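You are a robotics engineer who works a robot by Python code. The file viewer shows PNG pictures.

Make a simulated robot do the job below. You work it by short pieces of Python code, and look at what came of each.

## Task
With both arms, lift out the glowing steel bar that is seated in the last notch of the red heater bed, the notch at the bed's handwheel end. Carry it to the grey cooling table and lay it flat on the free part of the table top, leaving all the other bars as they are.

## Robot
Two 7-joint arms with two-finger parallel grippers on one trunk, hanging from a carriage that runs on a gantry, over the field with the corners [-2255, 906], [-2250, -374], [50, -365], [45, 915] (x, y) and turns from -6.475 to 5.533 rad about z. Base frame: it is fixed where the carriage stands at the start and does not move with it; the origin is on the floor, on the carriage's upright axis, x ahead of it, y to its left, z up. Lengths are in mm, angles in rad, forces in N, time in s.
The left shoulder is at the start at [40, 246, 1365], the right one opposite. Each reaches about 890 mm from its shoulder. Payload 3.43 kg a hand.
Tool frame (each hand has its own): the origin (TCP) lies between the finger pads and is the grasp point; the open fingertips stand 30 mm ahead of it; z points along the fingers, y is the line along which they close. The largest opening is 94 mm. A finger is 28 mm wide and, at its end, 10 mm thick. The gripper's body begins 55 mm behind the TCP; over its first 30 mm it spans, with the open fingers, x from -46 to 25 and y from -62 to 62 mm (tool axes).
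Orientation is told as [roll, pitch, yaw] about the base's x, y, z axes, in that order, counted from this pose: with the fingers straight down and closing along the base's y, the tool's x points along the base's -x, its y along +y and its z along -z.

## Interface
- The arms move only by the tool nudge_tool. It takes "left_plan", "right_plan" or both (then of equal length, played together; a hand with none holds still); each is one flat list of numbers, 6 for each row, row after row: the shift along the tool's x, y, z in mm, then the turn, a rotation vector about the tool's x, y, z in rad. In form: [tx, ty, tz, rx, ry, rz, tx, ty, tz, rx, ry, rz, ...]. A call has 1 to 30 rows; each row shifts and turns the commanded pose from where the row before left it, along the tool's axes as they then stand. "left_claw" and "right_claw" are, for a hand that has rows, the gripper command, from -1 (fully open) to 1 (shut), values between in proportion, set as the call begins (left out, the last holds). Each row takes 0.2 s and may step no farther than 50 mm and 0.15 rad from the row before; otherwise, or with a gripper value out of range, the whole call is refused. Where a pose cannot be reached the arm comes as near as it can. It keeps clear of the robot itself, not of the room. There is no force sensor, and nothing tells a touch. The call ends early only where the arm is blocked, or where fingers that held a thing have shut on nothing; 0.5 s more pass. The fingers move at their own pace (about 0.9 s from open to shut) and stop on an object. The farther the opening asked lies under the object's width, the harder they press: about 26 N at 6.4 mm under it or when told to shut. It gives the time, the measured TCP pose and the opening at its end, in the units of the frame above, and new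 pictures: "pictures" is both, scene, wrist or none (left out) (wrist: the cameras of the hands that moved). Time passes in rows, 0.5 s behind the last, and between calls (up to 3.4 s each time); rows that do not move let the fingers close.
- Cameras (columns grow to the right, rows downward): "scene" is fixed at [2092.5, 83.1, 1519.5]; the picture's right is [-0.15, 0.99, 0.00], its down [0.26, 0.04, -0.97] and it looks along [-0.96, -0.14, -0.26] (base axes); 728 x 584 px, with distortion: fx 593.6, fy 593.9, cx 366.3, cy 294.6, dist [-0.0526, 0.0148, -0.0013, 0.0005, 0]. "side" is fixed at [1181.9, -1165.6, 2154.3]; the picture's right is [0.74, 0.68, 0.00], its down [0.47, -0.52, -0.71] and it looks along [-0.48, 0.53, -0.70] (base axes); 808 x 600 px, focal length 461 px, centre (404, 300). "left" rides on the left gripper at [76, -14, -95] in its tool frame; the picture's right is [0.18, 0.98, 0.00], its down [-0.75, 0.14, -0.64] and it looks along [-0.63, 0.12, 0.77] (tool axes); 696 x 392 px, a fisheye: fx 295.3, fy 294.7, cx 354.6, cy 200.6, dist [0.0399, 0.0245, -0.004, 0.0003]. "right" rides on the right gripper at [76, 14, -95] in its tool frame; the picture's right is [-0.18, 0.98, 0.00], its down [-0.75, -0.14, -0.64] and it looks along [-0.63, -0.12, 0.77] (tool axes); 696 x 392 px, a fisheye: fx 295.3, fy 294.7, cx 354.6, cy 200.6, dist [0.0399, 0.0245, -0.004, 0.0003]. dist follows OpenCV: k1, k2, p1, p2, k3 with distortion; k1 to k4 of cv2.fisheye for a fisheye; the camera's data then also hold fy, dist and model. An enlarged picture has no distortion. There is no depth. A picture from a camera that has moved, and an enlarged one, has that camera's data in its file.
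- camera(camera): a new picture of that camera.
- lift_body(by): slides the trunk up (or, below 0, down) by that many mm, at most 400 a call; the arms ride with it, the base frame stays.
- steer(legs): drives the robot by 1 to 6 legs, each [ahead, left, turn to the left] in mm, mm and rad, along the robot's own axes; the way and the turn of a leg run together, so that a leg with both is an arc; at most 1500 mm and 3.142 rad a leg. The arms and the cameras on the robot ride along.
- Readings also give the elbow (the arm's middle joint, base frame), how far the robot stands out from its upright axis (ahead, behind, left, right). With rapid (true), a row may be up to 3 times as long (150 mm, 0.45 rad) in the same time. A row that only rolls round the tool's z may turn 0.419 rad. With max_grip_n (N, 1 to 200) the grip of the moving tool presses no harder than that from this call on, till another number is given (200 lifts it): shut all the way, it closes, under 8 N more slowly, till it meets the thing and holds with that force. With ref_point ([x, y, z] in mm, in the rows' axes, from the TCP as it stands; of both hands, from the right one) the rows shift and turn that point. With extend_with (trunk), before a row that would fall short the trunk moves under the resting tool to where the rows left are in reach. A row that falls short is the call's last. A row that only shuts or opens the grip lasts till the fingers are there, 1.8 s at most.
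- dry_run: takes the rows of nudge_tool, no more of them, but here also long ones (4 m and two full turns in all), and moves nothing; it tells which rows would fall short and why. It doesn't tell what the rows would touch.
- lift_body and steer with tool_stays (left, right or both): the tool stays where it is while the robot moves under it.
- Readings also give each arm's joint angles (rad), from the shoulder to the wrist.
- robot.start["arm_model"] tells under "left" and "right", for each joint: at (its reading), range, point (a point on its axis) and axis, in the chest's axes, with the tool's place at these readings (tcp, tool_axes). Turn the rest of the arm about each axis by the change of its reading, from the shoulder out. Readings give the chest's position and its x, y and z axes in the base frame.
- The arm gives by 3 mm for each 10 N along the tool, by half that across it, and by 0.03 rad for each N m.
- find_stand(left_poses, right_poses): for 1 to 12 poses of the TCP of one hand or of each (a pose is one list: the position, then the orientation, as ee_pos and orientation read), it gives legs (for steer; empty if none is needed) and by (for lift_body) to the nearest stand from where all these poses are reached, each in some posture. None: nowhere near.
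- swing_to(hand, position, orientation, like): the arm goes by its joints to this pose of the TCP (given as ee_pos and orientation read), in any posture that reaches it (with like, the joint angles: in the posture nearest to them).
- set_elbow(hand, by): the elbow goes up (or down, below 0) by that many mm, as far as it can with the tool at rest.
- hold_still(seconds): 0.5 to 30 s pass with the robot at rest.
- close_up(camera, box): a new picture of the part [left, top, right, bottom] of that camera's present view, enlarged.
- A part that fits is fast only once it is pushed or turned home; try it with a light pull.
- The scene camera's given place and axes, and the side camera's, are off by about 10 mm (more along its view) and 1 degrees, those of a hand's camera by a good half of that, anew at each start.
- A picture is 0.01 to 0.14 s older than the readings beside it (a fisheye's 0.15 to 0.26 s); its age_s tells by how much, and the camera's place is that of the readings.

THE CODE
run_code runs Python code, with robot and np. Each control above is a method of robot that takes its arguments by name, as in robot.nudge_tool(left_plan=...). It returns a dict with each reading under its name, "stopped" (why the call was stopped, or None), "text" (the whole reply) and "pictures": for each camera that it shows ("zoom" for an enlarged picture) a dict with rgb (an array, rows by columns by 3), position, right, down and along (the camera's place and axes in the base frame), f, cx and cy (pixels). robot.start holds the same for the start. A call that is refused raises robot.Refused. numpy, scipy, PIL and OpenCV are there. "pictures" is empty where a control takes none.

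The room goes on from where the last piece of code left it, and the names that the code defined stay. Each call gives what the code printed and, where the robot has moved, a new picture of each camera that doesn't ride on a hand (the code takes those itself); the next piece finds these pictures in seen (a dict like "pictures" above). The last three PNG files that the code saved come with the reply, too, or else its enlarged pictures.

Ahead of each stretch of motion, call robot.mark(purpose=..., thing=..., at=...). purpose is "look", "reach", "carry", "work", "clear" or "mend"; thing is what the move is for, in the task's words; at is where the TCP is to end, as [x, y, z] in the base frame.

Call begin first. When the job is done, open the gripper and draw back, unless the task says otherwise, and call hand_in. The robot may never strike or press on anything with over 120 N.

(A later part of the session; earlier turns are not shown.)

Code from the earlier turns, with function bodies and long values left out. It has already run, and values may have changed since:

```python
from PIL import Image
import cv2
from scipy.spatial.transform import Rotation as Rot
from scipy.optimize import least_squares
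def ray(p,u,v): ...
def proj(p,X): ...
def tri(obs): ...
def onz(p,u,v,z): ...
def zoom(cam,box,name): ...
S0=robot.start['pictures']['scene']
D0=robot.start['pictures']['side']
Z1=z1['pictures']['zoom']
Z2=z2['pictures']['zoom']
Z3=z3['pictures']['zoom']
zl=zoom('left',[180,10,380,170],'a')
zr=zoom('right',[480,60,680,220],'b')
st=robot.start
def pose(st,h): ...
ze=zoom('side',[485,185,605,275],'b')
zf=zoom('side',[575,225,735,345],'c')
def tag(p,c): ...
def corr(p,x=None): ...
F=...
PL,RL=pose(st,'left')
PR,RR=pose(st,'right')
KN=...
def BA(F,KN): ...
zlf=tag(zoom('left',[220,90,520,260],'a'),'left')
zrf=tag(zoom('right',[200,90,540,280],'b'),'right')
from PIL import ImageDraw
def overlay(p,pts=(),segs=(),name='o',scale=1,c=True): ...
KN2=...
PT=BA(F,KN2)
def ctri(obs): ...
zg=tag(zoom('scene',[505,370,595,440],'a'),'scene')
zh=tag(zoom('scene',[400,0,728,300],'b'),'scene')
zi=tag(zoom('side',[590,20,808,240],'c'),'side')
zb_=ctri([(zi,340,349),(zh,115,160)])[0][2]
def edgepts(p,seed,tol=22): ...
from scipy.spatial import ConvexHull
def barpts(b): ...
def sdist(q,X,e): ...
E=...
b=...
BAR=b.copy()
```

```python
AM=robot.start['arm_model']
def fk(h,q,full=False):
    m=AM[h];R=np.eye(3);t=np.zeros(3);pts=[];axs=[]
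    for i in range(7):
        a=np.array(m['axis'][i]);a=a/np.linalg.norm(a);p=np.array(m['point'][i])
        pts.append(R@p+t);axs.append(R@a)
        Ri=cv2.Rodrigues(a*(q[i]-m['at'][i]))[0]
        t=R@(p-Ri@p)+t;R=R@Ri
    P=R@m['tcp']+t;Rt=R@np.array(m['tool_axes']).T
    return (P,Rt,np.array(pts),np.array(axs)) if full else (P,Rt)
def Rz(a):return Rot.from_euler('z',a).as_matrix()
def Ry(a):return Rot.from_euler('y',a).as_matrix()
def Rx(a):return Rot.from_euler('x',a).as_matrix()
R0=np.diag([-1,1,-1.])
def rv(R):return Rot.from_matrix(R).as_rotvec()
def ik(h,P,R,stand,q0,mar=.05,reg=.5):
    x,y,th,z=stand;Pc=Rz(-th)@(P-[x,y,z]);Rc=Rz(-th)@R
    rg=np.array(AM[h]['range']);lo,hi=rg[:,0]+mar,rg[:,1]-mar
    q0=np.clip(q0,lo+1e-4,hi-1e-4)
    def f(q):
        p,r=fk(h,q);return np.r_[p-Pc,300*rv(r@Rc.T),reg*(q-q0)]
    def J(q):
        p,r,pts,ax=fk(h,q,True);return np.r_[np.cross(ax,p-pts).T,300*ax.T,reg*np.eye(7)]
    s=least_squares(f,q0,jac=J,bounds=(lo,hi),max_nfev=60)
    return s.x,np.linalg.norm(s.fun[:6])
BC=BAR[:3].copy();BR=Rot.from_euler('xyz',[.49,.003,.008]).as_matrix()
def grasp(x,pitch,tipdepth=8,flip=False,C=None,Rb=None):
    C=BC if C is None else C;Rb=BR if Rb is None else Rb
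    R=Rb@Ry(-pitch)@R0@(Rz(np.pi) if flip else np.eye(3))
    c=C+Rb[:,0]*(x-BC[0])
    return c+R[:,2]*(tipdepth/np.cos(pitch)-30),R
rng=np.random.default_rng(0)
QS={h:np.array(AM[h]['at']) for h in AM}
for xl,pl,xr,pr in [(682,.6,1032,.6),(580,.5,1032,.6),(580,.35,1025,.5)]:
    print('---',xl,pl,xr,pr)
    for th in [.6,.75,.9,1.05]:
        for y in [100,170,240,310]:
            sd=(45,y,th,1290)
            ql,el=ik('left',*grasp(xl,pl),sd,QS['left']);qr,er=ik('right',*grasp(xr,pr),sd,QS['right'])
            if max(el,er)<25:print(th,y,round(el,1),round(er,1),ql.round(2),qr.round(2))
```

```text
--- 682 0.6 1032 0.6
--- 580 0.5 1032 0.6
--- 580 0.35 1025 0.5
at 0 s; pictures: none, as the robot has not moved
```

```python
for h,sy in [('left',1),('right',-1)]:
    rg=np.array(AM[h]['range']);best=0
    from scipy.optimize import minimize
    r=minimize(lambda q:-np.linalg.norm(fk(h,q,True)[2][5]-[40,246.2*sy,0]),QS[h],bounds=rg)
    print(h,-r.fun,r.x)
    P,R,pts,ax=fk(h,np.zeros(7),True);print(P,R,pts,ax,sep='\n')
sd=(45,240,.75,1290)
print(ik('left',*grasp(580,.5),sd,QS['left']),ik('right',*grasp(1032,.6),sd,QS['right']))
def rpy(R):return list(Rot.from_matrix(R@R0).as_euler('xyz'))
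def pl(P,R):return [float(v) for v in list(P)+rpy(R)]
for a in [(682,.6,1032,.6),(580,.5,1032,.6),(580,.35,1025,.5),(700,.3,930,.4)]:
  for fl in (False,True):
    try:print(a,fl,robot.find_stand(left_poses=[pl(*grasp(a[0],a[1],flip=fl))],right_poses=[pl(*grasp(a[2],a[3],flip=fl))])['text'])
    except Exception as e:print(e)
```

```text
left 702.953597688227 [-0.346  2.557  0.487  0.178  0.001  0.895  2.132]
[  39.927  246.114 -890.169]
[[-1.  0. -0.]
 [ 0.  1. -0.]
 [ 0. -0. -1.]]
[[  40.     173.2      0.   ]
 [  40.     246.2      0.   ]
 [  40.009  246.208 -101.709]
 [  71.199  246.216 -338.825]
 [  39.95   246.215 -621.978]
 [  39.928  246.142 -700.169]
 [  39.922  246.137 -755.169]]
[[ 0. -1.  0.]
 [ 1.  0. -0.]
 [ 0.  0.  1.]
 [-0. -1.  0.]
 [ 1. -0. -0.]
 [-0. -1.  0.]
 [ 0.  0.  1.]]
right 702.8383253289151 [ 2.827  0.199 -2.232  0.179 -0.     1.046 -3.002]
[  40.134 -246.266 -890.043]
[[-1.  0.  0.]
 [ 0.  1. -0.]
 [-0. -0. -1.]]
[[  40.    -173.2      0.   ]
 [  40.    -246.2      0.   ]
 [  40.054 -246.219 -101.684]
 [  71.396 -246.211 -338.804]
 [  40.12  -246.242 -621.824]
 [  40.111 -246.263 -700.043]
 [  40.118 -246.264 -755.043]]
[[ 0. -1.  0.]
 [-1.  0. -0.]
 [ 0. -0. -1.]
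 [-0. -1.  0.]
 [-1.  0. -0.]
 [-0. -1.  0.]
 [ 0. -0. -1.]]
(array([-1.102,  2.516,  1.32 ,  2.361, -0.693, -0.342,  2.162]), np.float64(381.1984260679709)) (array([ 1.478,  0.683, -2.516,  0.085,  0.144,  0.828, -2.952]), np.float64(66.03056214697004))
(682, 0.6, 1032, 0.6) False legs: None
by: None
(682, 0.6, 1032, 0.6) True legs: None
by: None
(580, 0.5, 1032, 0.6) False legs: None
by: None
(580, 0.5, 1032, 0.6) True legs: None
by: None
(580, 0.35, 1025, 0.5) False legs: None
by: None
(580, 0.35, 1025, 0.5) True legs: None
by: None
(700, 0.3, 930, 0.4) False legs: None
by: None
(700, 0.3, 930, 0.4) True legs: None
by: None
at 0 s; pictures: scene, side
```

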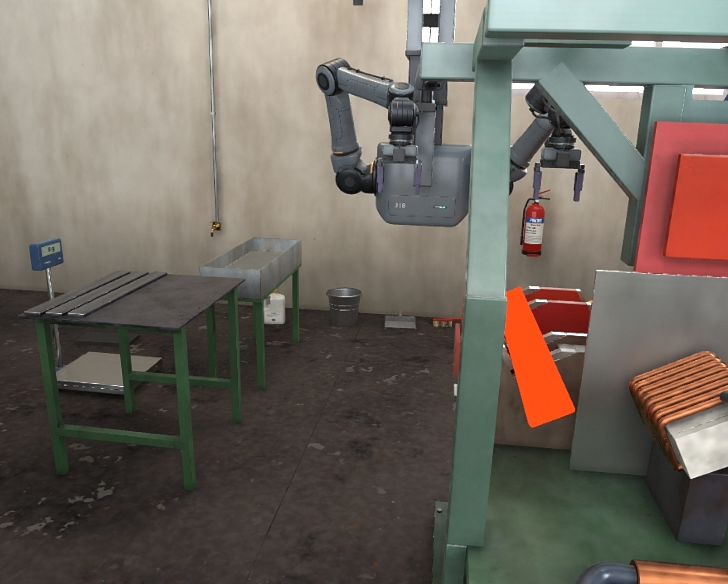

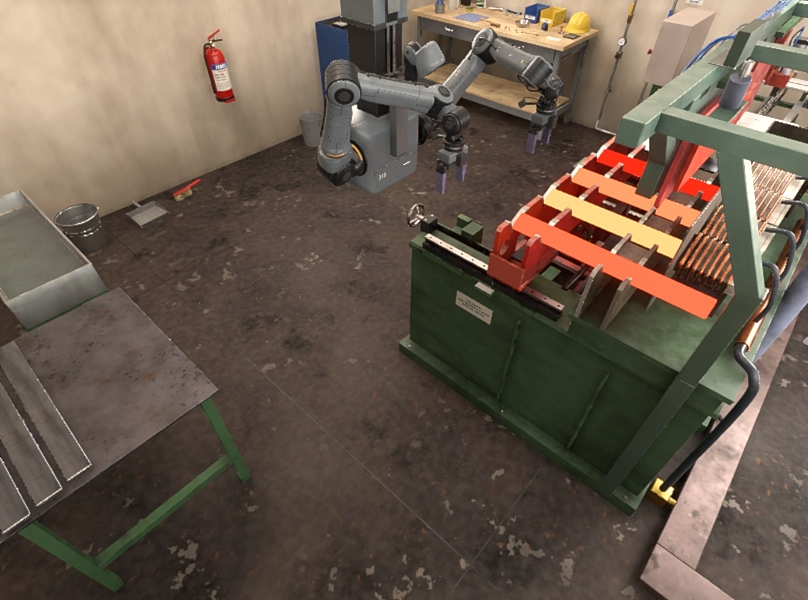

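```python
def opt(far,xf,pf,pn,seed,elb=.45,mar=.06):
    near='right' if far=='left' else 'left';sg=-1 if far=='left' else 1
    rg=np.array(AM[far]['range']);bd=[(a+mar,b-mar) for a,b in rg];bd[3]=(elb,2.4);bd[6]=(-7,7)
    r=np.random.default_rng(seed)
    sd=(45,170+sg*80,sg*.75,1290)
    qf,_=ik(far,*grasp(xf,pf),sd,np.array([1.5,.7,r.uniform(-2,2),.6,0,0,r.uniform(-2,2)]))
    qn,_=ik(near,*grasp(550,pn),sd,np.array([1.5,-.2,r.uniform(-2,2),.9,0,0,r.uniform(-2,2)]))
    def con(v):
        o=[]
        for h,q,g in [(far,v[:7],grasp(xf,pf)),(near,v[7:14],grasp(v[17]*1000,pn))]:
            p,R=fk(h,q);p=Rz(v[15])@p+[45,v[14]*1000,v[16]*1000];R=Rz(v[15])@R
            o+=list((p-g[0])/300)+list(rv(R@g[1].T))
        return np.array(o)
    v0=np.r_[qf,qn,sd[1]/1000,sd[2],1.29,.55]
    s=minimize(lambda v:-v[17],v0,jac=lambda v:-np.eye(18)[17],constraints={'type':'eq','fun':con},bounds=bd+bd+[(-.36,.9),(-2,2),(1.15,1.6),(0,1)],method='SLSQP',options={'maxiter':60})
    return s.x,np.abs(con(s.x)).max()
import time;t=time.time()
for far in ['left','right']:
    for xf,pf,pn in [(1047,.78,.6),(1032,.6,.6),(935,.55,.6),(935,.3,.3)]:
        rs=[opt(far,xf,pf,pn,s) for s in range(3)];rs=[r for r in rs if r[1]<1e-3]
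        if rs:
            v=max(rs,key=lambda r:r[0][17])[0];xn=v[17]*1000
            print(far,xf,pf,pn,'xn',round(xn),'share',round((856-xn)/(xf-xn),2),v[14:17],v[:7].round(2),v[7:14].round(2))
        else:print(far,xf,pf,pn,None)
print(time.time()-t)
```

```text
left 1047 0.78 0.6 xn 601 share 0.57 [ 0.304 -0.804  1.227] [ 1.37  0.59 -0.63  0.45  0.   -1.23  0.38] [ 1.85 -0.34 -1.62  1.22 -0.77  0.12  2.64]
left 1032 0.6 0.6 xn 565 share 0.62 [ 0.31  -0.899  1.239] [ 1.36  0.67 -0.53  0.45  0.   -1.41  0.34] [ 1.83 -0.34 -1.61  1.34 -0.77  0.07 -3.65]
left 935 0.55 0.6 xn 724 share 0.63 [ 0.245 -0.427  1.268] [ 1.37  0.17 -0.63  0.45  0.   -1.45  0.38] [ 1.72 -0.34 -1.72  0.78 -0.77  0.13 -3.73]
left 935 0.3 0.3 xn 577 share 0.78 [ 0.268 -0.668  1.268] [ 1.37  0.4  -0.49  0.45  0.   -1.7   0.34] [ 1.88 -0.34 -1.73  1.14 -0.84  0.41 -3.59]
right 1047 0.78 0.6 xn 553 share 0.61 [0.098 0.848 1.347] [ 1.13  0.42  0.36  0.45 -0.   -0.74  0.44] [ 0.8  -0.34 -1.24  1.45  0.04 -1.64  0.28]
right 1032 0.6 0.6 xn 543 share 0.64 [0.091 0.899 1.362] [ 1.14  0.46  0.53  0.45 -0.   -0.92  0.31] [ 0.78 -0.34 -1.27  1.45 -0.   -1.6   0.31]
right 935 0.55 0.6 xn 722 share 0.63 [0.128 0.427 1.308] [ 1.27 -0.02  0.25  0.45 -0.   -1.03  0.42] [ 1.12 -0.34 -0.9   0.91 -0.31 -1.5   0.62]
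right 935 0.3 0.3 xn 557 share 0.79 [0.086 0.671 1.341] [ 1.26  0.19  0.45  0.45 -0.   -1.25  0.33] [ 0.92 -0.34 -1.17  1.3   0.4  -1.95 -0.02]
6.867549419403076
at 0 s; pictures: none, as the robot has not moved
```

```python
print('handwheel',onz(corr(Z3),125,170,900),onz(corr(Z3),125,170,950),onz(corr(Z3),125,170,1000))
o,d=ray(corr(Z3),125,170);print([o+d*(y-o[1])/d[1] for y in (260,280,300)])
print('rail hole',ctri([(zl,380,72),(zrf,574,19)]),'screw nut',ctri([(zl,545,192),(zr,120,203)]))
def best_stand(posesL,posesR,qL,qR,sd0,bnds,verbose=True):
    n=len(posesL)+len(posesR);hs=['left']*len(posesL)+['right']*len(posesR);ps=posesL+posesR
    qs=[ik(h,*g,sd0,qL if h=='left' else qR)[0] for h,g in zip(hs,ps)]
    rg=np.array(AM['left']['range']);lo=rg[:,0].copy();hi=rg[:,1].copy();lo[3]=.4
    def con(v):
        o=[];x,y,th,z=v[7*n:7*n+4]
        for i,(h,g) in enumerate(zip(hs,ps)):
            p,R=fk(h,v[7*i:7*i+7]);Z=Rz(th);p=Z@p+[x*1000,y*1000,z*1000]
            o+=list((p-g[0])/300)+list(cv2.Rodrigues(Z@R@g[1].T)[0][:,0] if False else (lambda M:[M[2,1]-M[1,2],M[0,2]-M[2,0],M[1,0]-M[0,1]])(Z@R@g[1].T))
        return np.array(o)
    def ine(v):
        q=v[:7*n].reshape(n,7);return np.r_[(q-lo).ravel(),(hi-q).ravel()]-v[-1]
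    v0=np.r_[np.concatenate(qs),sd0[0]/1000,sd0[1]/1000,sd0[2],sd0[3]/1000,0]
    s=minimize(lambda v:-v[-1],v0,jac=lambda v:-np.eye(len(v0))[-1],constraints=[{'type':'eq','fun':con},{'type':'ineq','fun':ine}],bounds=[(-7,7)]*(7*n)+bnds+[(-2,1)],method='SLSQP',options={'maxiter':80})
    v=s.x
    print('margin',round(v[-1],2),'err',round(np.abs(con(v)).max(),4),'stand',v[7*n:-1])
    if verbose:print(v[:7*n].reshape(n,7).round(2))
    return v
bp=[(-.3,.045),(-.36,.9),(-2,2),(1.2,1.6)]
qRf=QS['right'].copy();qRf[6]+=np.pi;qLf=QS['left'].copy();qLf[6]-=np.pi
print('left far, present branch')
v=best_stand([grasp(842,.2,11),grasp(676,.1,11)],[grasp(540,.3,9,True)],QS['left'],qRf,(45,200,-.8,1250),bp)
print('left far, other branch')
v=best_stand([grasp(842,.2,11),grasp(676,.1,11)],[grasp(540,.3,9,True)],np.array([1.37,.4,-.5,.6,0,-1.6,.3]),qRf,(45,250,-.6,1300),bp)
print('right far, other branch')
v=best_stand([grasp(540,.3,9)],[grasp(842,.2,11),grasp(676,.1,11)],np.array([.9,-.3,-1.2,1.3,.4,-1.8,0]),np.array([1.26,.2,.45,.5,0,-1.25,.3]),(45,90,.6,1350),bp)
```

```text
handwheel [-10.253 240.267 900.   ] [ 37.479 184.367 950.   ] [  85.211  128.468 1000.   ]
[array([-27.103, 260.   , 882.349]), array([-44.18, 280.  , 864.46]), array([-61.258, 300.   , 846.571])]
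rail hole (array([419.   , 205.61 , 858.803]), [0.5, 0.5]) screw nut (array([462.779, 310.536, 845.112]), [0.7, 0.7])
left far, present branch
margin -0.02 err 0.0 stand [ 0.045  0.268 -0.813  1.311]
[[-1.18  2.59  0.55  0.88 -1.49  0.33  2.48]
 [-0.86  2.49  0.52  1.69 -1.49  0.39  3.03]
 [ 1.76 -0.43 -1.68  1.19 -0.87  0.3  -0.54]]
left far, other branch
margin -0.39 err 0.0018 stand [ 0.045  0.55  -1.129  1.441]
[[ 1.22  0.44 -0.35  0.19  0.02 -1.61  0.73]
 [ 1.38  0.33 -0.77  0.01 -1.85 -1.13  2.62]
 [ 1.36 -0.7  -2.77  0.2   0.16  1.16 -0.3 ]]
right far, other branch
margin 0.24 err 0.0 stand [ 0.045 -0.021  0.712  1.406]
[[ 0.78 -0.16 -1.05  1.37  0.22 -1.77 -0.  ]
 [ 1.05  0.    0.42  0.7   0.04 -1.31  0.42]
 [ 0.75 -0.16  0.03  1.29  1.23 -1.72 -0.41]]
at 0 s; pictures: none, as the robot has not moved
```

```python
def row(a,b):
    return list(a[1].T@(b[0]-a[0]))+list(rv(a[1].T@b[1]))
def rows(p0,ps):
    o=[]
    for p in ps:o+=row(p0,p);p0=p
    return [float(x) for x in o]
def stand_of(st):
    c=st['chest position'];a=st['chest axes'][0];return (c[0],c[1],np.arctan2(a[1],a[0]),c[2])
def shift(g,sa,sb):
    Z=Rz(sb[2]-sa[2]);return Z@(g[0]-[sa[0],sa[1],sa[3]])+[sb[0],sb[1],sb[3]],Z@g[1]
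def back(g,d):return g[0]-g[1][:,2]*d,g[1]
def dry(L=None,R=None):
    s0=stand_of(st);kw={}
    if L:kw['left_plan']=rows(pose(st,'left'),[shift(g,sd,s0) for g,sd in L])
    if R:kw['right_plan']=rows(pose(st,'right'),[shift(g,sd,s0) for g,sd in R])
    return robot.dry_run(**kw)
sd=(45,0,.7,1365)
gl=grasp(540,.3,9);g1=grasp(842,.2,11);g2=grasp(676,.2,11)
r=dry(L=[(back(gl,100),sd),(gl,sd)]);print(r)
r=dry(R=[(back(g1,100),sd),(g1,sd),(g2,sd)]);print(r['text'])
sd=(45,268,-.8,1300)
gr=grasp(540,.3,9,True)
r=dry(R=[(back(gr,100),sd),(gr,sd)]);print(r['text'])
r=dry(L=[(back(g1,100),sd),(g1,sd),(g2,sd)]);print(r['text'])
```

```text
{'stopped': None, 'text': 'left hand would fall short: row 1, 2 (row 1: joint 2, 5 at its end (1 is at the shoulder); short by 363.0 mm and 0.646 rad; another posture of the arm reaches the last pose; with extend_with the robot looks for a place from which the rows are in reach)', 'left hand would fall short': 'row 1, 2 (row 1: joint 2, 5 at its end (1 is at the shoulder); short by 363.0 mm and 0.646 rad; another posture of the arm reaches the last pose; with extend_with the robot looks for a place from which the rows are in reach)', 'pictures': {}}
right hand would fall short: row 1, 2 (row 1: joint 3, 7 at its end (1 is at the shoulder); short by 275.0 mm and 0.506 rad; another posture of the arm reaches the last pose; with extend_with the robot looks for a place from which the rows are in reach)
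every row is in reach
left hand would fall short: row 1, 2, 3 (row 1: joint 2, 5 at its end (1 is at the shoulder); short by 169.0 mm and 0.698 rad; another posture of the arm reaches the last pose; with extend_with the robot looks for a place from which the rows are in reach)
at 0 s; pictures: scene, side
```

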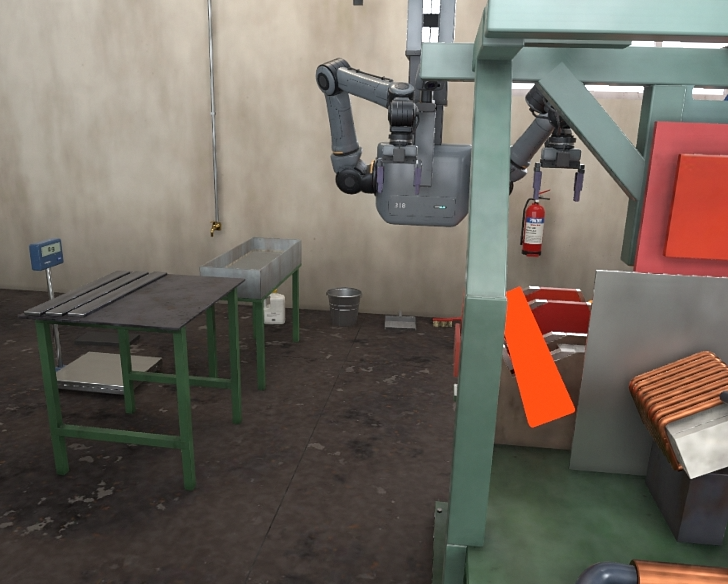

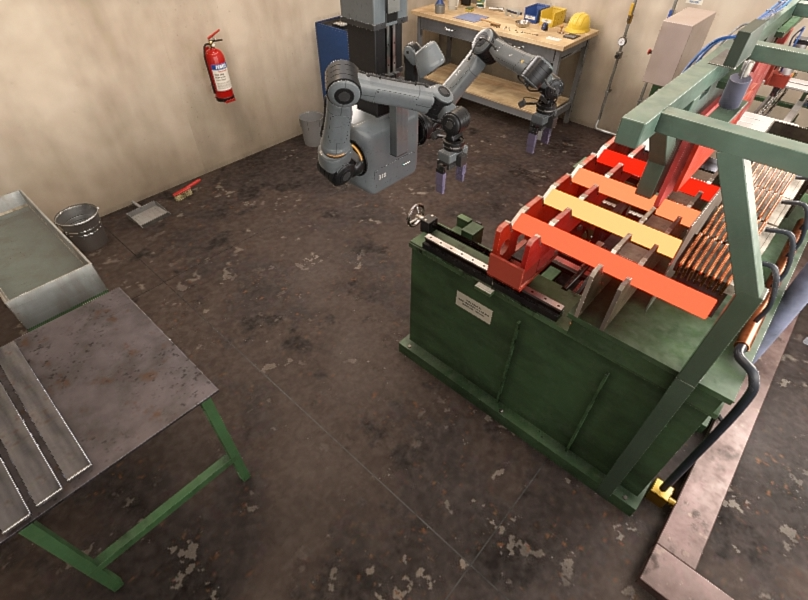

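```python
RG=np.array(AM['left']['range'])
def vR(ax,a):
    a=np.atleast_1d(a);c,s=np.cos(a),np.sin(a);M=np.zeros((len(a),3,3));i,j,k={'x':(0,1,2),'y':(1,2,0),'z':(2,0,1)}[ax]
    M[:,i,i]=1;M[:,j,j]=c;M[:,k,k]=c;M[:,j,k]=-s;M[:,k,j]=s;return M
MIR=np.diag([1,-1,1.])
def aik(h,g,sd,n=240):
    x,y,th,z=sd;Z=vR('z',-th)[0];P=Z@(g[0]-[x,y,z]);R=Z@g[1]
    if h=='right':P=MIR@P;R=MIR@R@MIR
    W=P-R[:,2]*190-[40,246.2,0];D=np.linalg.norm(W)
    q5=np.linspace(-1.466,1.466,n);e=np.array([31.2,0,-338.8])
    f=np.stack([np.full(n,-31.2),78.2*np.sin(q5),-283.1-78.2*np.cos(q5)],1)
    A=e[0]*f[:,0]+e[2]*f[:,2];B=-e[0]*f[:,2]+e[2]*f[:,0];C=(D*D-e@e-(f*f).sum(1))/2
    c=C/np.hypot(A,B);ok=np.abs(c)<1
    if not ok.any():return np.zeros((0,7))
    q5,f=q5[ok],f[ok];q4=np.arctan2(B,A)[ok]+np.arccos(c[ok])
    R4=vR('y',-q4);R45=R4@vR('x',q5);w=e+np.einsum('nij,nj->ni',R4,f);w/=np.linalg.norm(w,axis=1)[:,None]
    a6=R45[:,:,1];ca=(a6*w).sum(1);p=a6-ca[:,None]*w;sa=np.linalg.norm(p,axis=1);p/=sa[:,None]
    u=W/D;tz=R[:,2];ct=tz@u;v=tz-ct*u;s_=np.linalg.norm(v);v/=s_;v2=np.cross(u,v)
    cp=-ca*ct/(sa*s_);out=[];ok=np.abs(cp)<1
    for sg in(1,-1):
        ph=sg*np.arccos(np.clip(cp,-1,1));pp=np.cos(ph)[:,None]*v+np.sin(ph)[:,None]*v2
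        Rs=np.stack([np.broadcast_to(u,pp.shape),pp,np.cross(u,pp)],2)@np.stack([w,p,np.cross(w,p)],1)
        M=(Rs@R45).transpose(0,2,1)@R@R0
        q6=-np.arctan2(M[:,0,2],M[:,2,2]);q7=np.arctan2(M[:,1,0],M[:,1,1])
        q2=np.arcsin(-Rs[:,1,2]);q1=-np.arctan2(Rs[:,0,2],Rs[:,2,2]);q3=np.arctan2(Rs[:,1,0],Rs[:,1,1])
        wr=lambda a:(a+np.pi)%(2*np.pi)-np.pi
        out+=[np.stack([q1,q2,q3,q4,q5,q6,q7],1)[ok],np.stack([wr(q1+np.pi),np.pi-q2,wr(q3+np.pi),q4,q5,q6,q7],1)[ok]]
    return np.concatenate(out)
LO=RG[:,0].copy();LO[3]=.35;HI=RG[:,1].copy()
def marg(Q):return np.minimum(Q-LO,HI-Q).min(1)
def bestq(h,g,sd,fam=None):
    Q=aik(h,g,sd)
    Q=Q[Q[:,1]<1.5]
    if fam:Q=Q[np.sign(Q[:,5])==fam]
    if not len(Q):return -9,None
    m=marg(Q);i=m.argmax();return m[i],Q[i]
m,q=bestq('right',g1,(45,0,.7,1400));print(m,q,Rz(.7)@fk('right',q)[0]+[45,0,1400],g1[0])
from scipy.optimize import differential_evolution
t=time.time()
for far in ['left','right']:
  near='right' if far=='left' else 'left';sg=-1 if far=='left' else 1
  for ff,fn in [(-1,-1),(1,1),(-1,1),(1,-1)]:
    flf=ff>0;fln=fn>0
    G=[(far,grasp(842,.1,11,flf),ff),(far,grasp(676,.1,11,flf),ff),(near,grasp(540,.3,9,fln),fn)]
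    s=differential_evolution(lambda v:-min(bestq(h,g,(45,*v),f)[0] for h,g,f in G),[(-200,500),sorted((sg*.3,sg*1.3)),(1150,1600)],seed=0,maxiter=25,popsize=10,polish=False)
    print(far,ff,fn,round(-s.fun,2),s.x)
    for h,g,f in G:print('     ',h,bestq(h,g,(45,*s.x),f)[1])
print(time.time()-t)
```

```text
0.43192681116189446 [ 1.003  0.03   0.41   0.782 -0.19  -1.363  0.618] [ 838.5    259.753 1114.01 ] [ 838.388  259.762 1113.944]
left -1 -1 0.09 [ 187.737   -0.531 1525.248]
      left [ 0.992  0.284 -0.388  0.441 -0.006 -1.532  0.471]
      left [ 1.591  0.49  -2.255  1.272 -1.38  -0.003  2.882]
      right [ 1.041 -0.313 -1.504  1.016 -0.902 -0.334  2.138]
left 1 1 0.13 [ 258.785   -0.636 1480.199]
      left [1.499 0.108 2.435 0.478 0.583 1.121 1.018]
      left [ 1.765  0.427 -2.437  1.351 -1.331  0.214 -0.118]
      right [ 1.375 -0.272 -1.801  1.182 -0.779  0.001 -0.706]
left -1 1 0.06 [ 214.917   -0.572 1526.432]
      left [ 0.991  0.288 -0.38   0.436 -0.006 -1.544  0.5  ]
      left [ 1.571  0.487 -2.224  1.247 -1.405 -0.001  2.902]
      right [ 1.341 -0.342 -1.95   1.102 -0.644  0.001 -0.617]
left 1 -1 0.14 [ 207.125   -0.541 1473.532]
      left [1.512 0.066 2.429 0.49  0.546 1.102 0.93 ]
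      left [ 1.78   0.423 -2.427  1.376 -1.331  0.175 -0.179]
      right [ 1.187 -0.26  -1.531  1.16  -0.963 -0.261  2.312]
right -1 -1 0.24 [  38.602    0.651 1441.271]
      right [ 1.065  0.029  0.515  0.588 -0.006 -1.341  0.327]
      right [ 1.117  0.693 -1.104  1.376 -1.147 -0.274  2.692]
      left [ 0.744 -0.165 -1.139  1.363  0.202 -1.771  0.16 ]
right 1 1 0.1 [   0.001    0.656 1306.827]
      right [ 1.75   0.238 -2.465  0.452 -0.534  0.925 -0.036]
      right [ 1.895  0.622 -1.983  1.446 -0.877  0.214  0.028]
      left [ 1.993 -0.302 -1.988  1.278 -1.356  0.006 -0.743]
right -1 1 0.13 [   4.304    0.612 1292.803]
      right [ 1.324 -0.003  0.404  0.482 -0.006 -1.469  0.472]
      right [ 1.5    0.56  -1.243  1.284 -1.331 -0.108  2.87 ]
      left [ 2.063 -0.271 -2.028  1.342 -1.331  0.072 -0.686]
right 1 -1 0.22 [  52.796    0.645 1438.545]
      right [ 1.576  0.368 -2.344  0.568 -0.46   0.719 -0.146]
      right [ 1.578  0.756 -1.87   1.493 -0.779  0.018 -0.155]
      left [ 0.75  -0.182 -1.158  1.359  0.215 -1.788  0.173]
7.397615432739258
at 0 s; pictures: none, as the robot has not moved
```

```python
def fams(h,g,sd):
    Q=aik(h,g,sd,600);Q=Q[Q[:,1]<1.5]
    if not len(Q):print('   none');return
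    m=marg(Q)
    for a in np.arange(-2.6,2.6,.4):
        k=(Q[:,2]>=a)&(Q[:,2]<a+.4)&(m>-.1)
        if k.any():i=np.where(k)[0][m[k].argmax()];print('   ',round(m[i],2),Q[i].round(2))
for sd in [(42,40,.62,1400)]:
    gl=grasp(546,.3,8);g1=grasp(836,.2,9,True);g2=grasp(671,.2,9,True)
    for n,h,g in [('near','left',gl),('near up','left',back(gl,130)),('far','right',g1),('far up','right',back(g1,100)),('far2','right',g2)]:
        print(n);fams(h,g,sd)
TC=np.array([-322,-1020,784.]);TR=Rz(np.pi)
tl=grasp(856-145,.3,8,False,TC,TR);tr=grasp(856+145,.2,9,True,TC,TR)
for sd in [(-270,-362,-np.pi/2,1050)]:
    print('table L');fams('left',tl,sd);print('table R');fams('right',tr,sd)
sd=(42,40,.62,1400);sdt=(-270,-362,-np.pi/2,1050)
def yawed(g,a):return g[0],g[1]@Rz(a)
for z in (1365,1420):
  sd=(42,40,.62,z)
  for a in (1.5,-1.5):
    print(z,a,dry(R=[(yawed(back(g2,200),a),sd),(back(g1,100),sd),(g1,sd),(g2,sd),(g1,sd),(back(g1,100),sd),(back(tr,100),sdt),(tr,sdt)])['text'])
```

```text
near
    -0.05 [ 1.9  -0.46 -2.2   1.21 -1.2   0.03  2.56]
    0.04 [ 1.7  -0.36 -1.93  1.13 -1.43 -0.26  2.39]
    0.05 [ 0.97 -0.22 -1.4   1.23  1.15 -1.95 -0.55]
    0.15 [ 0.77 -0.18 -1.02  1.41 -0.   -1.85  0.28]
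    0.15 [ 0.76 -0.18 -1.    1.41 -0.06 -1.85  0.32]
    0.02 [ 0.71 -0.38 -0.6   1.22 -1.18 -1.96  1.12]
near up
    -0.02 [ 2.07 -0.42 -1.89  1.35 -1.47  0.08  2.6 ]
far
    0.36 [ 1.66  0.39 -2.2   0.72 -0.61  0.51 -0.22]
    0.37 [ 1.66  0.39 -2.2   0.72 -0.61  0.5  -0.22]
    0.19 [ 1.54  0.37 -1.79  0.54 -0.9   0.34 -0.58]
    0.03 [ 1.23  0.27 -0.21  0.38 -1.03 -0.85 -1.57]
    0.25 [ 1.08  0.16  0.2   0.6  -0.82 -1.19 -1.89]
    0.43 [ 1.    0.03  0.38  0.78 -0.42 -1.37 -2.34]
    0.28 [ 1.18 -0.13  0.63  0.63  0.78 -1.23  2.72]
    0.06 [ 1.37 -0.09  1.01  0.41  1.01 -0.89  2.37]
    0.12 [1.63 0.06 2.44 0.47 0.97 0.29 1.46]
far up
    0.36 [ 1.9   0.6  -2.2   1.08 -0.73  0.43 -0.2 ]
    0.58 [ 1.81  0.63 -1.99  1.03 -0.88  0.35 -0.34]
    0.47 [ 1.73  0.64 -1.79  0.99 -1.    0.26 -0.45]
    0.27 [ 1.56  0.62 -1.39  0.9  -1.2   0.04 -0.65]
    0.13 [ 1.42  0.57 -1.    0.81 -1.33 -0.23 -0.82]
    0.04 [ 1.3   0.49 -0.6   0.74 -1.43 -0.54 -0.97]
    0.35 [ 1.11 -0.04  0.25  0.94  1.12 -1.66  2.58]
    0.35 [ 1.07  0.03  0.61  0.94 -1.12 -1.66 -1.8 ]
    0.03 [ 1.58 -0.17  1.39  0.73  1.44 -0.59  1.76]
    0.13 [ 1.72 -0.16  1.8   0.81  1.34 -0.24  1.6 ]
    0.3 [ 1.87 -0.1   2.2   0.91  1.17  0.08  1.39]
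    0.31 [ 1.89 -0.09  2.25  0.93  1.14  0.12  1.36]
far2
    0.36 [ 1.86  0.63 -2.2   1.58 -0.62  0.01  0.08]
    0.66 [ 1.68  0.7  -1.91  1.56 -0.81 -0.07 -0.05]
    0.6 [ 1.61  0.72 -1.8   1.55 -0.86 -0.11 -0.09]
    0.4 [ 1.35  0.72 -1.39  1.51 -1.06 -0.25 -0.25]
    0.22 [ 1.11  0.65 -0.99  1.47 -1.25 -0.43 -0.38]
    0.03 [ 0.91  0.51 -0.59  1.42 -1.43 -0.67 -0.52]
    0.23 [ 0.64 -0.12 -0.11  1.47  1.23 -1.75  2.77]
    0.15 [ 0.52 -0.25  0.2   1.62  0.03 -1.69 -2.63]
    0.07 [ 0.7  -0.33  0.6   1.46 -1.26 -1.75 -1.68]
    -0.0 [ 2.04 -0.41  2.57  1.56  0.82 -0.08  1.13]
table L
    0.36 [ 1.82  0.17 -2.2   0.93 -0.94  0.74  0.95]
    0.44 [ 1.79  0.17 -2.13  0.89 -1.03  0.7   0.88]
    0.14 [ 1.66  0.15 -1.79  0.7  -1.33  0.47  0.61]
    -0.02 [ 0.99 -0.17 -0.2   0.93  0.94 -2.03 -2.18]
    0.04 [ 0.9  -0.28  0.16  1.11 -0.   -1.97 -1.46]
    0.04 [ 0.9  -0.29  0.2   1.11 -0.1  -1.97 -1.39]
    -0.03 [ 1.03 -0.34  0.6   0.92 -0.97 -2.03 -0.72]
    0.01 [ 1.73 -0.29  2.2   0.57  1.46  0.28  2.89]
    0.12 [ 1.8  -0.28  2.44  0.71  1.32  0.47  2.75]
table R
    0.15 [ 1.81 -0.02 -2.41  0.72 -1.31  0.64  0.69]
    -0.09 [ 1.01  0.07 -0.6   1.01  0.73 -2.09 -1.96]
    -0.04 [ 0.91 -0.01 -0.26  1.11 -0.   -2.04 -1.41]
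    -0.04 [ 0.91 -0.03 -0.2   1.11 -0.12 -2.05 -1.32]
    0.03 [ 1.69 -0.37  1.93  0.61  1.43  0.52  2.89]
    0.03 [ 1.93 -0.37  2.54  0.98  0.83  0.87  2.36]
1365 1.5 right hand would fall short: row 1, 2, 3, 4, 5, 6, 7, 8 (row 1: joint 1, 7 at its end (1 is at the shoulder); short by 229.0 mm and 0.96 rad; another posture of the arm reaches the last pose; with extend_with the robot looks for a place from which the rows are in reach)
1365 -1.5 right hand would fall short: row 7 (row 7: joint 3, 5 at its end (1 is at the shoulder); short by 3.0 mm and 0.017 rad; another posture of the arm reaches the last pose; with extend_with the robot looks for a place from which the rows are in reach)
1420 1.5 right hand would fall short: row 1, 2, 3, 4, 5, 6, 7, 8 (row 1: joint 1, 7 at its end (1 is at the shoulder); short by 248.0 mm and 0.96 rad; another posture of the arm reaches the last pose; with extend_with the robot looks for a place from which the rows are in reach)
1420 -1.5 right hand would fall short: row 7 (row 7: joint 3, 5 at its end (1 is at the shoulder); short by 4.0 mm and 0.017 rad; another posture of the arm reaches the last pose; with extend_with the robot looks for a place from which the rows are in reach)
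at 0 s; pictures: scene, side
```

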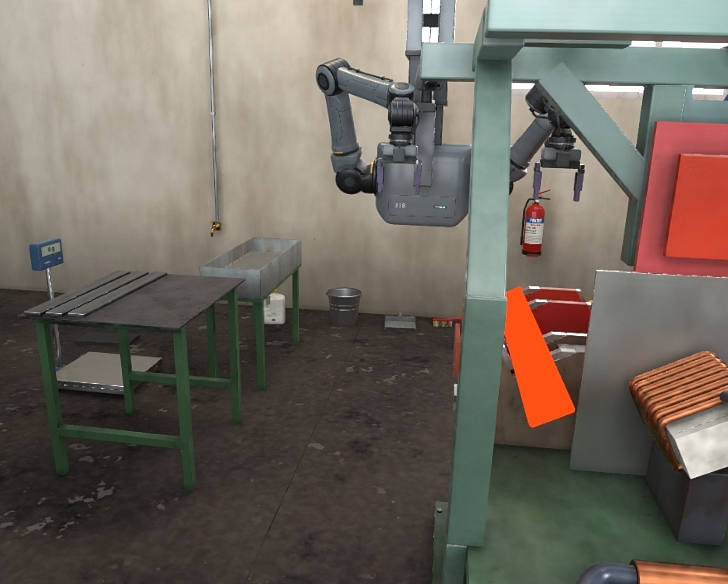

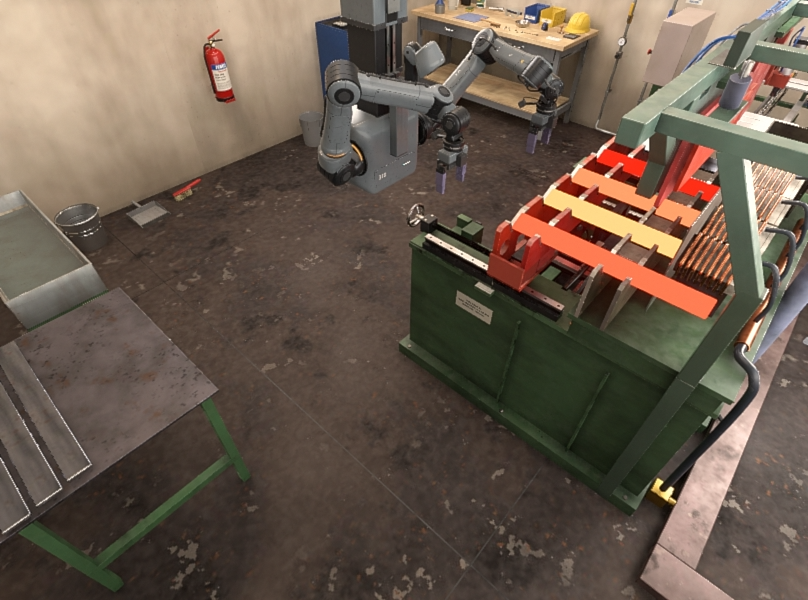

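```python
def upq(h,g,sd,n=200):
    Q=aik(h,g,sd,n)
    Q=Q[(Q[:,1]<1.5)&(Q[:,2]<-1.0)&(Q[:,4]<.3)&(Q[:,5]>-1.0)]
    if not len(Q):return -9,None
    m=marg(Q);i=m.argmax();return m[i],Q[i]
def up(g,d):return g[0]+np.array(d,float),g[1]
for far in ['left','right']:
  near='right' if far=='left' else 'left';sg=-1 if far=='left' else 1
  for xn,pn,pf in [(546,.3,.2),(546,.3,.3),(558,.42,.35)]:
    xd=836-(856-(xn+836)/2)
    gf=grasp(836,pf,8,True);gn=grasp(xn,pn,8,False)
    G=[(far,gf),(far,back(gf,70)),(far,grasp(xd,pf,8,True)),(near,gn),(near,back(gn,70)),(near,up(gn,[0,0,70]))]
    s=differential_evolution(lambda v:-min(upq(h,g,(43,*v))[0] for h,g in G),[(-200,500),sorted((sg*.2,sg*1.1)),(1150,1600)],seed=0,maxiter=40,popsize=10,polish=False)
    print(far,xn,pn,pf,round(-s.fun,2),s.x)
    for h,g in G:print('     ',h,upq(h,g,(43,*s.x))[1].round(2))
```

```text
left 546 0.3 0.2 0.05 [ 198.251   -0.582 1453.854]
      left [ 1.52  0.25 -2.49  0.4  -1.33  0.34 -0.79]
      left [ 1.69  0.25 -2.51  0.59 -1.41  0.36 -0.72]
      left [ 1.87  0.54 -2.44  1.58 -1.35  0.04 -0.08]
      right [ 1.26 -0.35 -1.56  1.09 -0.97 -0.19  2.34]
      right [ 1.43 -0.22 -1.58  1.35 -0.99 -0.11  2.55]
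      right [ 1.47 -0.34 -1.59  1.19 -0.98 -0.05  2.55]
left 546 0.3 0.3 0.13 [ 180.119   -0.479 1463.444]
      left [ 1.52  0.21 -2.4   0.49 -1.26  0.16 -0.76]
      left [ 1.71  0.22 -2.43  0.74 -1.33  0.18 -0.63]
      left [ 1.83  0.44 -2.41  1.58 -1.32 -0.08 -0.08]
      right [ 1.21 -0.27 -1.53  1.15 -0.97 -0.27  2.37]
      right [ 1.4  -0.14 -1.57  1.41 -0.99 -0.18  2.6 ]
      right [ 1.43 -0.26 -1.57  1.25 -0.99 -0.14  2.59]
left 558 0.42 0.35 0.17 [ 175.806   -0.464 1494.428]
      left [ 1.48  0.21 -2.38  0.52 -1.19  0.08 -0.72]
      left [ 1.66  0.25 -2.37  0.8  -1.29  0.05 -0.59]
      left [ 1.74  0.43 -2.4   1.53 -1.29 -0.18 -0.08]
      right [ 1.06 -0.23 -1.48  1.16 -0.83 -0.47  2.21]
      right [ 1.22 -0.1  -1.51  1.45 -0.94 -0.44  2.48]
      right [ 1.26 -0.23 -1.51  1.27 -0.94 -0.39  2.45]
right 546 0.3 0.2 0.13 [   0.799    0.576 1291.563]
      right [ 1.78  0.15 -2.43  0.49 -0.57  0.8  -0.03]
      right [ 1.92  0.29 -2.21  0.69 -0.85  0.67 -0.24]
      right [ 1.92  0.51 -1.98  1.45 -0.88  0.14  0.08]
      left [ 2.08 -0.25 -2.07  1.35 -1.3   0.1   2.47]
      left [ 2.25 -0.27 -2.02  1.42 -1.33  0.24  2.52]
      left [ 2.24 -0.25 -2.07  1.34 -1.3   0.26  2.42]
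right 546 0.3 0.3 0.18 [ -24.198    0.578 1304.335]
      right [ 1.77  0.12 -2.39  0.53 -0.58  0.63 -0.01]
      right [ 1.9   0.31 -2.12  0.8  -0.85  0.43 -0.19]
      right [ 1.88  0.44 -1.97  1.43 -0.88 -0.    0.12]
      left [ 2.07 -0.21 -2.11  1.37 -1.26  0.08  2.46]
      left [ 2.23 -0.23 -2.06  1.46 -1.29  0.21  2.52]
      left [ 2.23 -0.21 -2.11  1.37 -1.26  0.24  2.42]
right 558 0.42 0.35 0.24 [ -48.994    0.636 1281.396]
      right [ 1.81  0.18 -2.32  0.59 -0.67  0.52 -0.04]
      right [ 1.93  0.36 -2.04  0.86 -0.92  0.31 -0.19]
      right [ 1.94  0.44 -1.99  1.42 -0.91 -0.03  0.17]
      left [ 2.05 -0.15 -2.04  1.39 -1.22 -0.06  2.36]
      left [ 2.25 -0.16 -2.03  1.52 -1.22  0.09  2.48]
      left [ 2.21 -0.15 -2.04  1.37 -1.22  0.1   2.33]
at 0 s; pictures: none, as the robot has not moved
```

```python
for xn,pn,pf in [(552,.38,.3),(558,.42,.35)]:
    xd=836-(856-(xn+836)/2);d=(836-xn)/2
    gf=grasp(836,pf,8,True);gn=grasp(xn,pn,8,False)
    G=[('right',gf),('right',back(gf,90)),('right',grasp(xd,pf,8,True)),('left',gn),('left',back(gn,110)),('left',up(gn,[0,0,90]))]
    for zb2 in [(1364,1366),(1200,1400)]:
        s=differential_evolution(lambda v:-min(upq(h,g,(43,*v))[0] for h,g in G),[(-200,200),(.2,1.1),zb2],seed=0,maxiter=40,popsize=10,polish=False)
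        print(xn,pn,pf,round(-s.fun,2),s.x)
        for h,g in G:print('     ',h,upq(h,g,(43,*s.x))[1].round(2))
    for ty in (-1000,-1030):
        TC=np.array([-322,ty,784.])
        tl=grasp(856-d,pn,8,False,TC,TR);tr=grasp(856+d,pf,8,True,TC,TR)
        G=[('left',tl),('left',back(tl,80)),('right',tr),('right',up(tr,[0,0,60]))]
        s=differential_evolution(lambda v:-min(upq(h,g,(v[0],-362,v[1],v[2]))[0] for h,g in G),[(-700,40),(-2.2,-.9),(860,1300)],seed=0,maxiter=40,popsize=10,polish=False)
        print('  table',ty,round(-s.fun,2),s.x)
        for h,g in G:print('     ',h,upq(h,g,(s.x[0],-362,*s.x[1:]))[1].round(2))
```

```text
552 0.38 0.3 0.19 [ -56.474    0.675 1364.997]
      right [ 1.68  0.2  -2.35  0.55 -0.55  0.52 -0.01]
      right [ 1.82  0.47 -1.97  0.93 -0.89  0.23 -0.22]
      right [ 1.74  0.5  -1.94  1.4  -0.85 -0.12  0.09]
      left [ 1.82 -0.19 -2.    1.27 -1.24 -0.23  2.28]
      left [ 2.13 -0.21 -1.99  1.52 -1.27  0.    2.51]
      left [ 2.05 -0.19 -2.02  1.32 -1.24 -0.01  2.31]
552 0.38 0.3 0.21 [ -33.461    0.614 1295.705]
      right [ 1.79  0.16 -2.36  0.56 -0.63  0.6  -0.04]
      right [ 1.94  0.38 -2.04  0.87 -0.94  0.38 -0.22]
      right [ 1.9   0.46 -1.97  1.43 -0.89  0.    0.13]
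      left [ 2.06 -0.18 -2.07  1.4  -1.23 -0.02  2.42]
      left [ 2.33 -0.19 -2.    1.56 -1.26  0.2   2.55]
      left [ 2.25 -0.18 -2.06  1.37 -1.24  0.17  2.37]
  table -1000 0.24 [-193.63    -1.546 1236.327]
      left [ 1.43 -0.07 -2.31  0.62 -0.61  0.69  1.07]
      left [ 1.56  0.1  -2.07  0.84 -0.86  0.57  0.92]
      right [ 1.45  0.1  -2.31  0.61 -1.19  0.28  0.66]
      right [ 1.61  0.17 -2.32  0.83 -1.23  0.29  0.72]
  table -1030 0.16 [-214.557   -1.518 1168.665]
      left [ 1.52 -0.13 -2.41  0.51 -0.6   0.9   1.11]
      left [ 1.68 -0.01 -2.24  0.68 -0.83  0.84  0.95]
      right [ 1.54  0.04 -2.39  0.51 -1.27  0.43  0.6 ]
      right [ 1.7   0.09 -2.41  0.7  -1.3   0.47  0.66]
558 0.42 0.35 0.22 [ -74.125    0.701 1364.231]
      right [ 1.68  0.21 -2.34  0.58 -0.57  0.44  0.01]
      right [ 1.82  0.49 -1.98  0.99 -0.88  0.15 -0.17]
      right [ 1.75  0.48 -1.96  1.38 -0.85 -0.17  0.12]
      left [ 1.78 -0.15 -1.96  1.25 -1.22 -0.3   2.19]
      left [ 2.12 -0.18 -1.99  1.54 -1.23 -0.05  2.47]
      left [ 2.02 -0.17 -2.    1.3  -1.22 -0.07  2.24]
558 0.42 0.35 0.24 [ -53.043    0.646 1280.943]
      right [ 1.82  0.18 -2.33  0.59 -0.67  0.52 -0.03]
      right [ 1.97  0.4  -2.03  0.92 -0.95  0.3  -0.17]
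      right [ 1.94  0.44 -2.    1.42 -0.91 -0.02  0.18]
      left [ 2.05 -0.15 -2.03  1.37 -1.22 -0.06  2.34]
      left [ 2.35 -0.16 -2.01  1.57 -1.22  0.17  2.51]
      left [ 2.24 -0.16 -2.04  1.34 -1.22  0.15  2.3 ]
  table -1000 0.22 [-157.723   -1.556 1233.104]
      left [ 1.42 -0.13 -2.34  0.57 -0.54  0.72  1.16]
      left [ 1.55  0.06 -2.07  0.82 -0.82  0.59  0.97]
      right [ 1.44  0.11 -2.33  0.58 -1.2   0.26  0.61]
      right [ 1.61  0.18 -2.34  0.8  -1.24  0.27  0.68]
  table -1030 0.13 [-182.767   -1.522 1161.06 ]
      left [ 1.52 -0.17 -2.43  0.5  -0.51  0.92  1.22]
      left [ 1.68 -0.03 -2.23  0.68 -0.77  0.85  1.02]
      right [ 1.55  0.07 -2.41  0.52 -1.29  0.41  0.58]
      right [ 1.7   0.11 -2.42  0.69 -1.33  0.43  0.61]
at 0 s; pictures: none, as the robot has not moved
```

```python
PF,PN=.3,.38;XF,XN=836,552
gf=grasp(XF,PF,8,True);gn=grasp(XN,PN,8,False)
def ease(n,k=3):
    w=np.ones(n)
    for i in range(min(k,n//2)):w[i]=w[-1-i]=(i+1)/(k+1)
    return np.cumsum(w)/w.sum()
def interp(a,b,s):return a[0]+(b[0]-a[0])*s,a[1]@Rot.from_rotvec(rv(a[1].T@b[1])*s).as_matrix()
def turnpath(a,b,n,sign):
    ax=np.cross(a[1][:,2],b[1][:,2]);an=np.arcsin(np.linalg.norm(ax));ax=ax/np.linalg.norm(ax)*an
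    tw=rv((Rot.from_rotvec(ax).as_matrix()@a[1]).T@b[1])[2]
    if tw*sign<0:tw+=sign*2*np.pi
    return [(a[0]+(b[0]-a[0])*s,Rot.from_rotvec(ax*s).as_matrix()@a[1]@Rz(tw*s)) for s in ease(n,2)]
SD=(44,-56,.675,1365)
a=shift(pose(st,'right'),stand_of(st),SD)
path=turnpath(a,back(gf,85),30,1)
rw=np.array(rows(a,path)).reshape(-1,6);print(np.linalg.norm(rw[:,:3],axis=1).max(),np.linalg.norm(rw[:,3:],axis=1).max(),path[-1][0])
seq=path[2::3]+[gf,grasp(674,PF,8,True),gf,up(gf,[0,0,90])]
print(dry(R=[(g,SD) for g in seq])['text'])
def leg(cur,tgt):
    th=tgt[2]-cur[2];d=Rz(-cur[2])[:2,:2]@(np.array(tgt[:2])-cur[:2])
    V=np.array([[np.sin(th),-(1-np.cos(th))],[1-np.cos(th),np.sin(th)]])/th if abs(th)>1e-4 else np.eye(2)
    return [float(x) for x in list(np.linalg.solve(V,d))+[th]]
print(leg(np.array(st['robot x, y, heading']),SD))
```

```text
16.836784591349705 0.14024686136543485 [ 805.145  220.215 1187.686]
every row is in reach
[24.474246785435575, -69.57675870792185, 0.677]
at 0 s; pictures: scene, side
```

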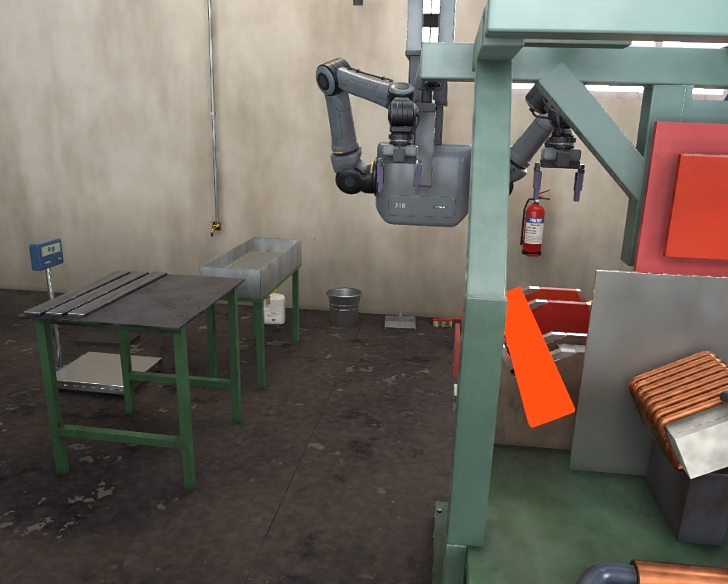

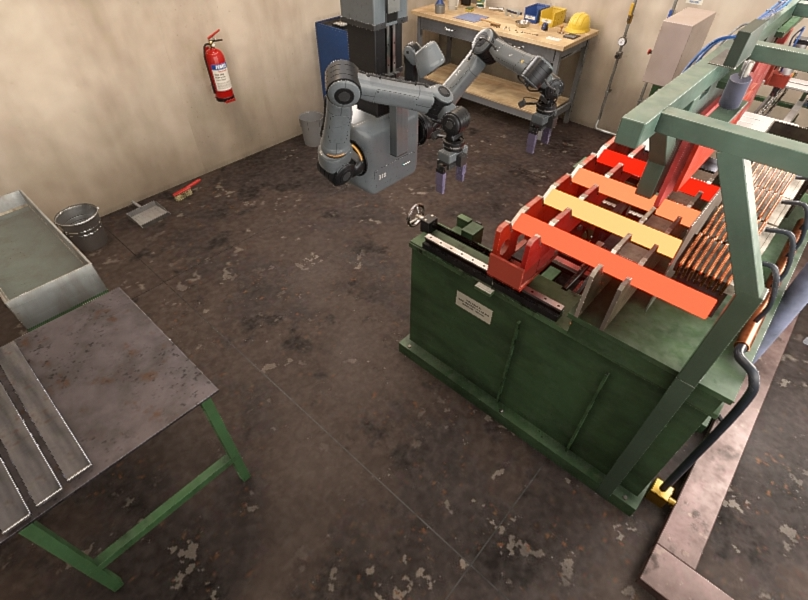

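```python
THING='glowing steel bar in the last notch'
def show(r):
    global st
    if 'left_ee_pos' in r:st=r
    print(r['text']);return r
fl=lambda v:[float(x) for x in v]
robot.mark(purpose='reach',thing=THING,at=fl(gf[0]))
show(robot.steer(legs=[leg(np.array(st['robot x, y, heading']),SD)]));
```

```text
time: 2.3
left_ee_pos: [176.8, 523.3, 1384.8]
left_orientation: [0.0, 0.001, 0.672]
left_finger_gap: 94.2
left_joint angles: [-0.346, 2.557, 0.483, 1.625, -1.407, 0.895, 2.131]
left_elbow: [-87.5, 376.8, 1629.1]
right_ee_pos: [383.6, 143.0, 1378.5]
right_orientation: [-0.001, -0.002, 0.674]
right_finger_gap: 94.1
right_joint angles: [2.827, 0.199, -2.243, 1.906, -0.799, 1.045, -3.011]
right_elbow: [353.0, -180.6, 1678.2]
trunk travel left (down, up): [-518.0, 263.0]
robot x, y, heading: [46.1, -58.2, 0.673]
stands out: [516.0, 94.0, 503.0, 360.0]
chest position: [45.8, -57.0, 1364.9]
chest axes: [[0.7822, 0.623, 0.0], [-0.623, 0.7822, -0.0001], [-0.0001, 0.0001, 1.0]]
at 2 s; pictures: scene, side
```

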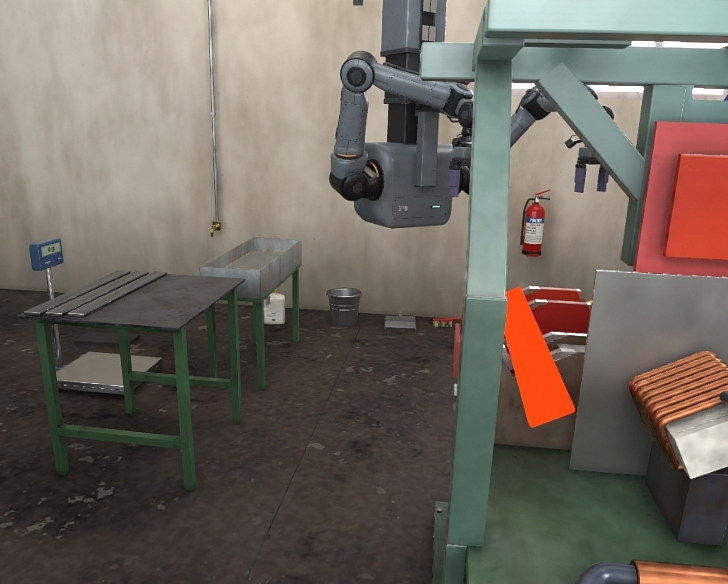

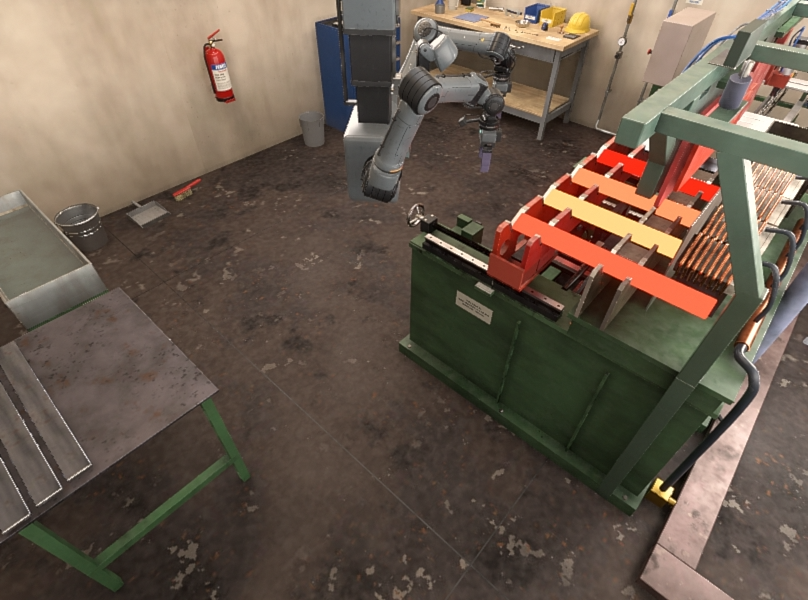

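```python
SD=stand_of(st)
p1r=tag(robot.camera(camera='right')['pictures']['right'],'right');p1l=tag(robot.camera(camera='left')['pictures']['left'],'left')
CMD={'right':(np.array(st['right_ee_pos']),Rz(.673)@R0),'left':pose(st,'left')}
def move(L=None,R=None,check=True,**kw):
    a={}
    if L:a['left_plan']=rows(CMD['left'],L)
    if R:a['right_plan']=rows(CMD['right'],R)
    if check:
        t=robot.dry_run(**a)['text']
        if 'every row' not in t:print('DRY',t);return None
    r=show(robot.nudge_tool(**a,**kw))
    if L:CMD['left']=L[-1]
    if R:CMD['right']=R[-1]
    for h in CMD:
        P,Rm=pose(st,h);print(h,'meas-cmd',P-CMD[h][0],rv(Rm@CMD[h][1].T))
    return r
path=turnpath(CMD['right'],back(gf,85),30,1)
move(R=path)
p2r=tag(robot.camera(camera='right')['pictures']['right'],'right')
def barsegs(C=None,Rb=None,L=722.4,W=75,T=15):
    C=BC if C is None else C;Rb=BR if Rb is None else Rb
    c=[C+Rb@[sx*L/2,sy*W/2,T/2-3] for sx,sy in[(-1,-1),(1,-1),(1,1),(-1,1)]]
    return [(c[i],c[(i+1)%4]) for i in range(4)]
overlay(p2r,[PT[k] for k in PT if k[0] in 'ABC'],barsegs(),'a',2)
```

```text
time: 8.7
left_ee_pos: [176.6, 523.3, 1384.7]
left_orientation: [-0.001, 0.001, 0.674]
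left_finger_gap: 94.2
left_joint angles: [-0.347, 2.555, 0.483, 1.627, -1.405, 0.894, 2.135]
left_elbow: [-85.5, 377.0, 1626.9]
right_ee_pos: [806.9, 218.2, 1186.3]
right_orientation: [-0.511, 0.259, 3.001]
right_finger_gap: 94.1
right_joint angles: [1.78, 0.475, -1.906, 0.915, -0.92, 0.199, -0.262]
right_elbow: [551.8, -130.7, 1420.2]
right joints allow a turn about the tool's z of: [6.283, -3.142]
trunk travel left (down, up): [-518.0, 263.0]
robot x, y, heading: [46.2, -58.3, 0.675]
stands out: [821.0, 94.0, 503.0, 452.0]
chest position: [45.2, -55.7, 1364.9]
chest axes: [[0.7819, 0.6233, -0.0001], [-0.6233, 0.7819, -0.0001], [0.0, 0.0001, 1.0]]
right meas-cmd [ 1.755 -2.015 -1.386] [ 0.002  0.002 -0.004]
left meas-cmd [-0.2  0.  -0.1] [-0.001 -0.001  0.002]
at 9 s; pictures: scene, side, a.png
```

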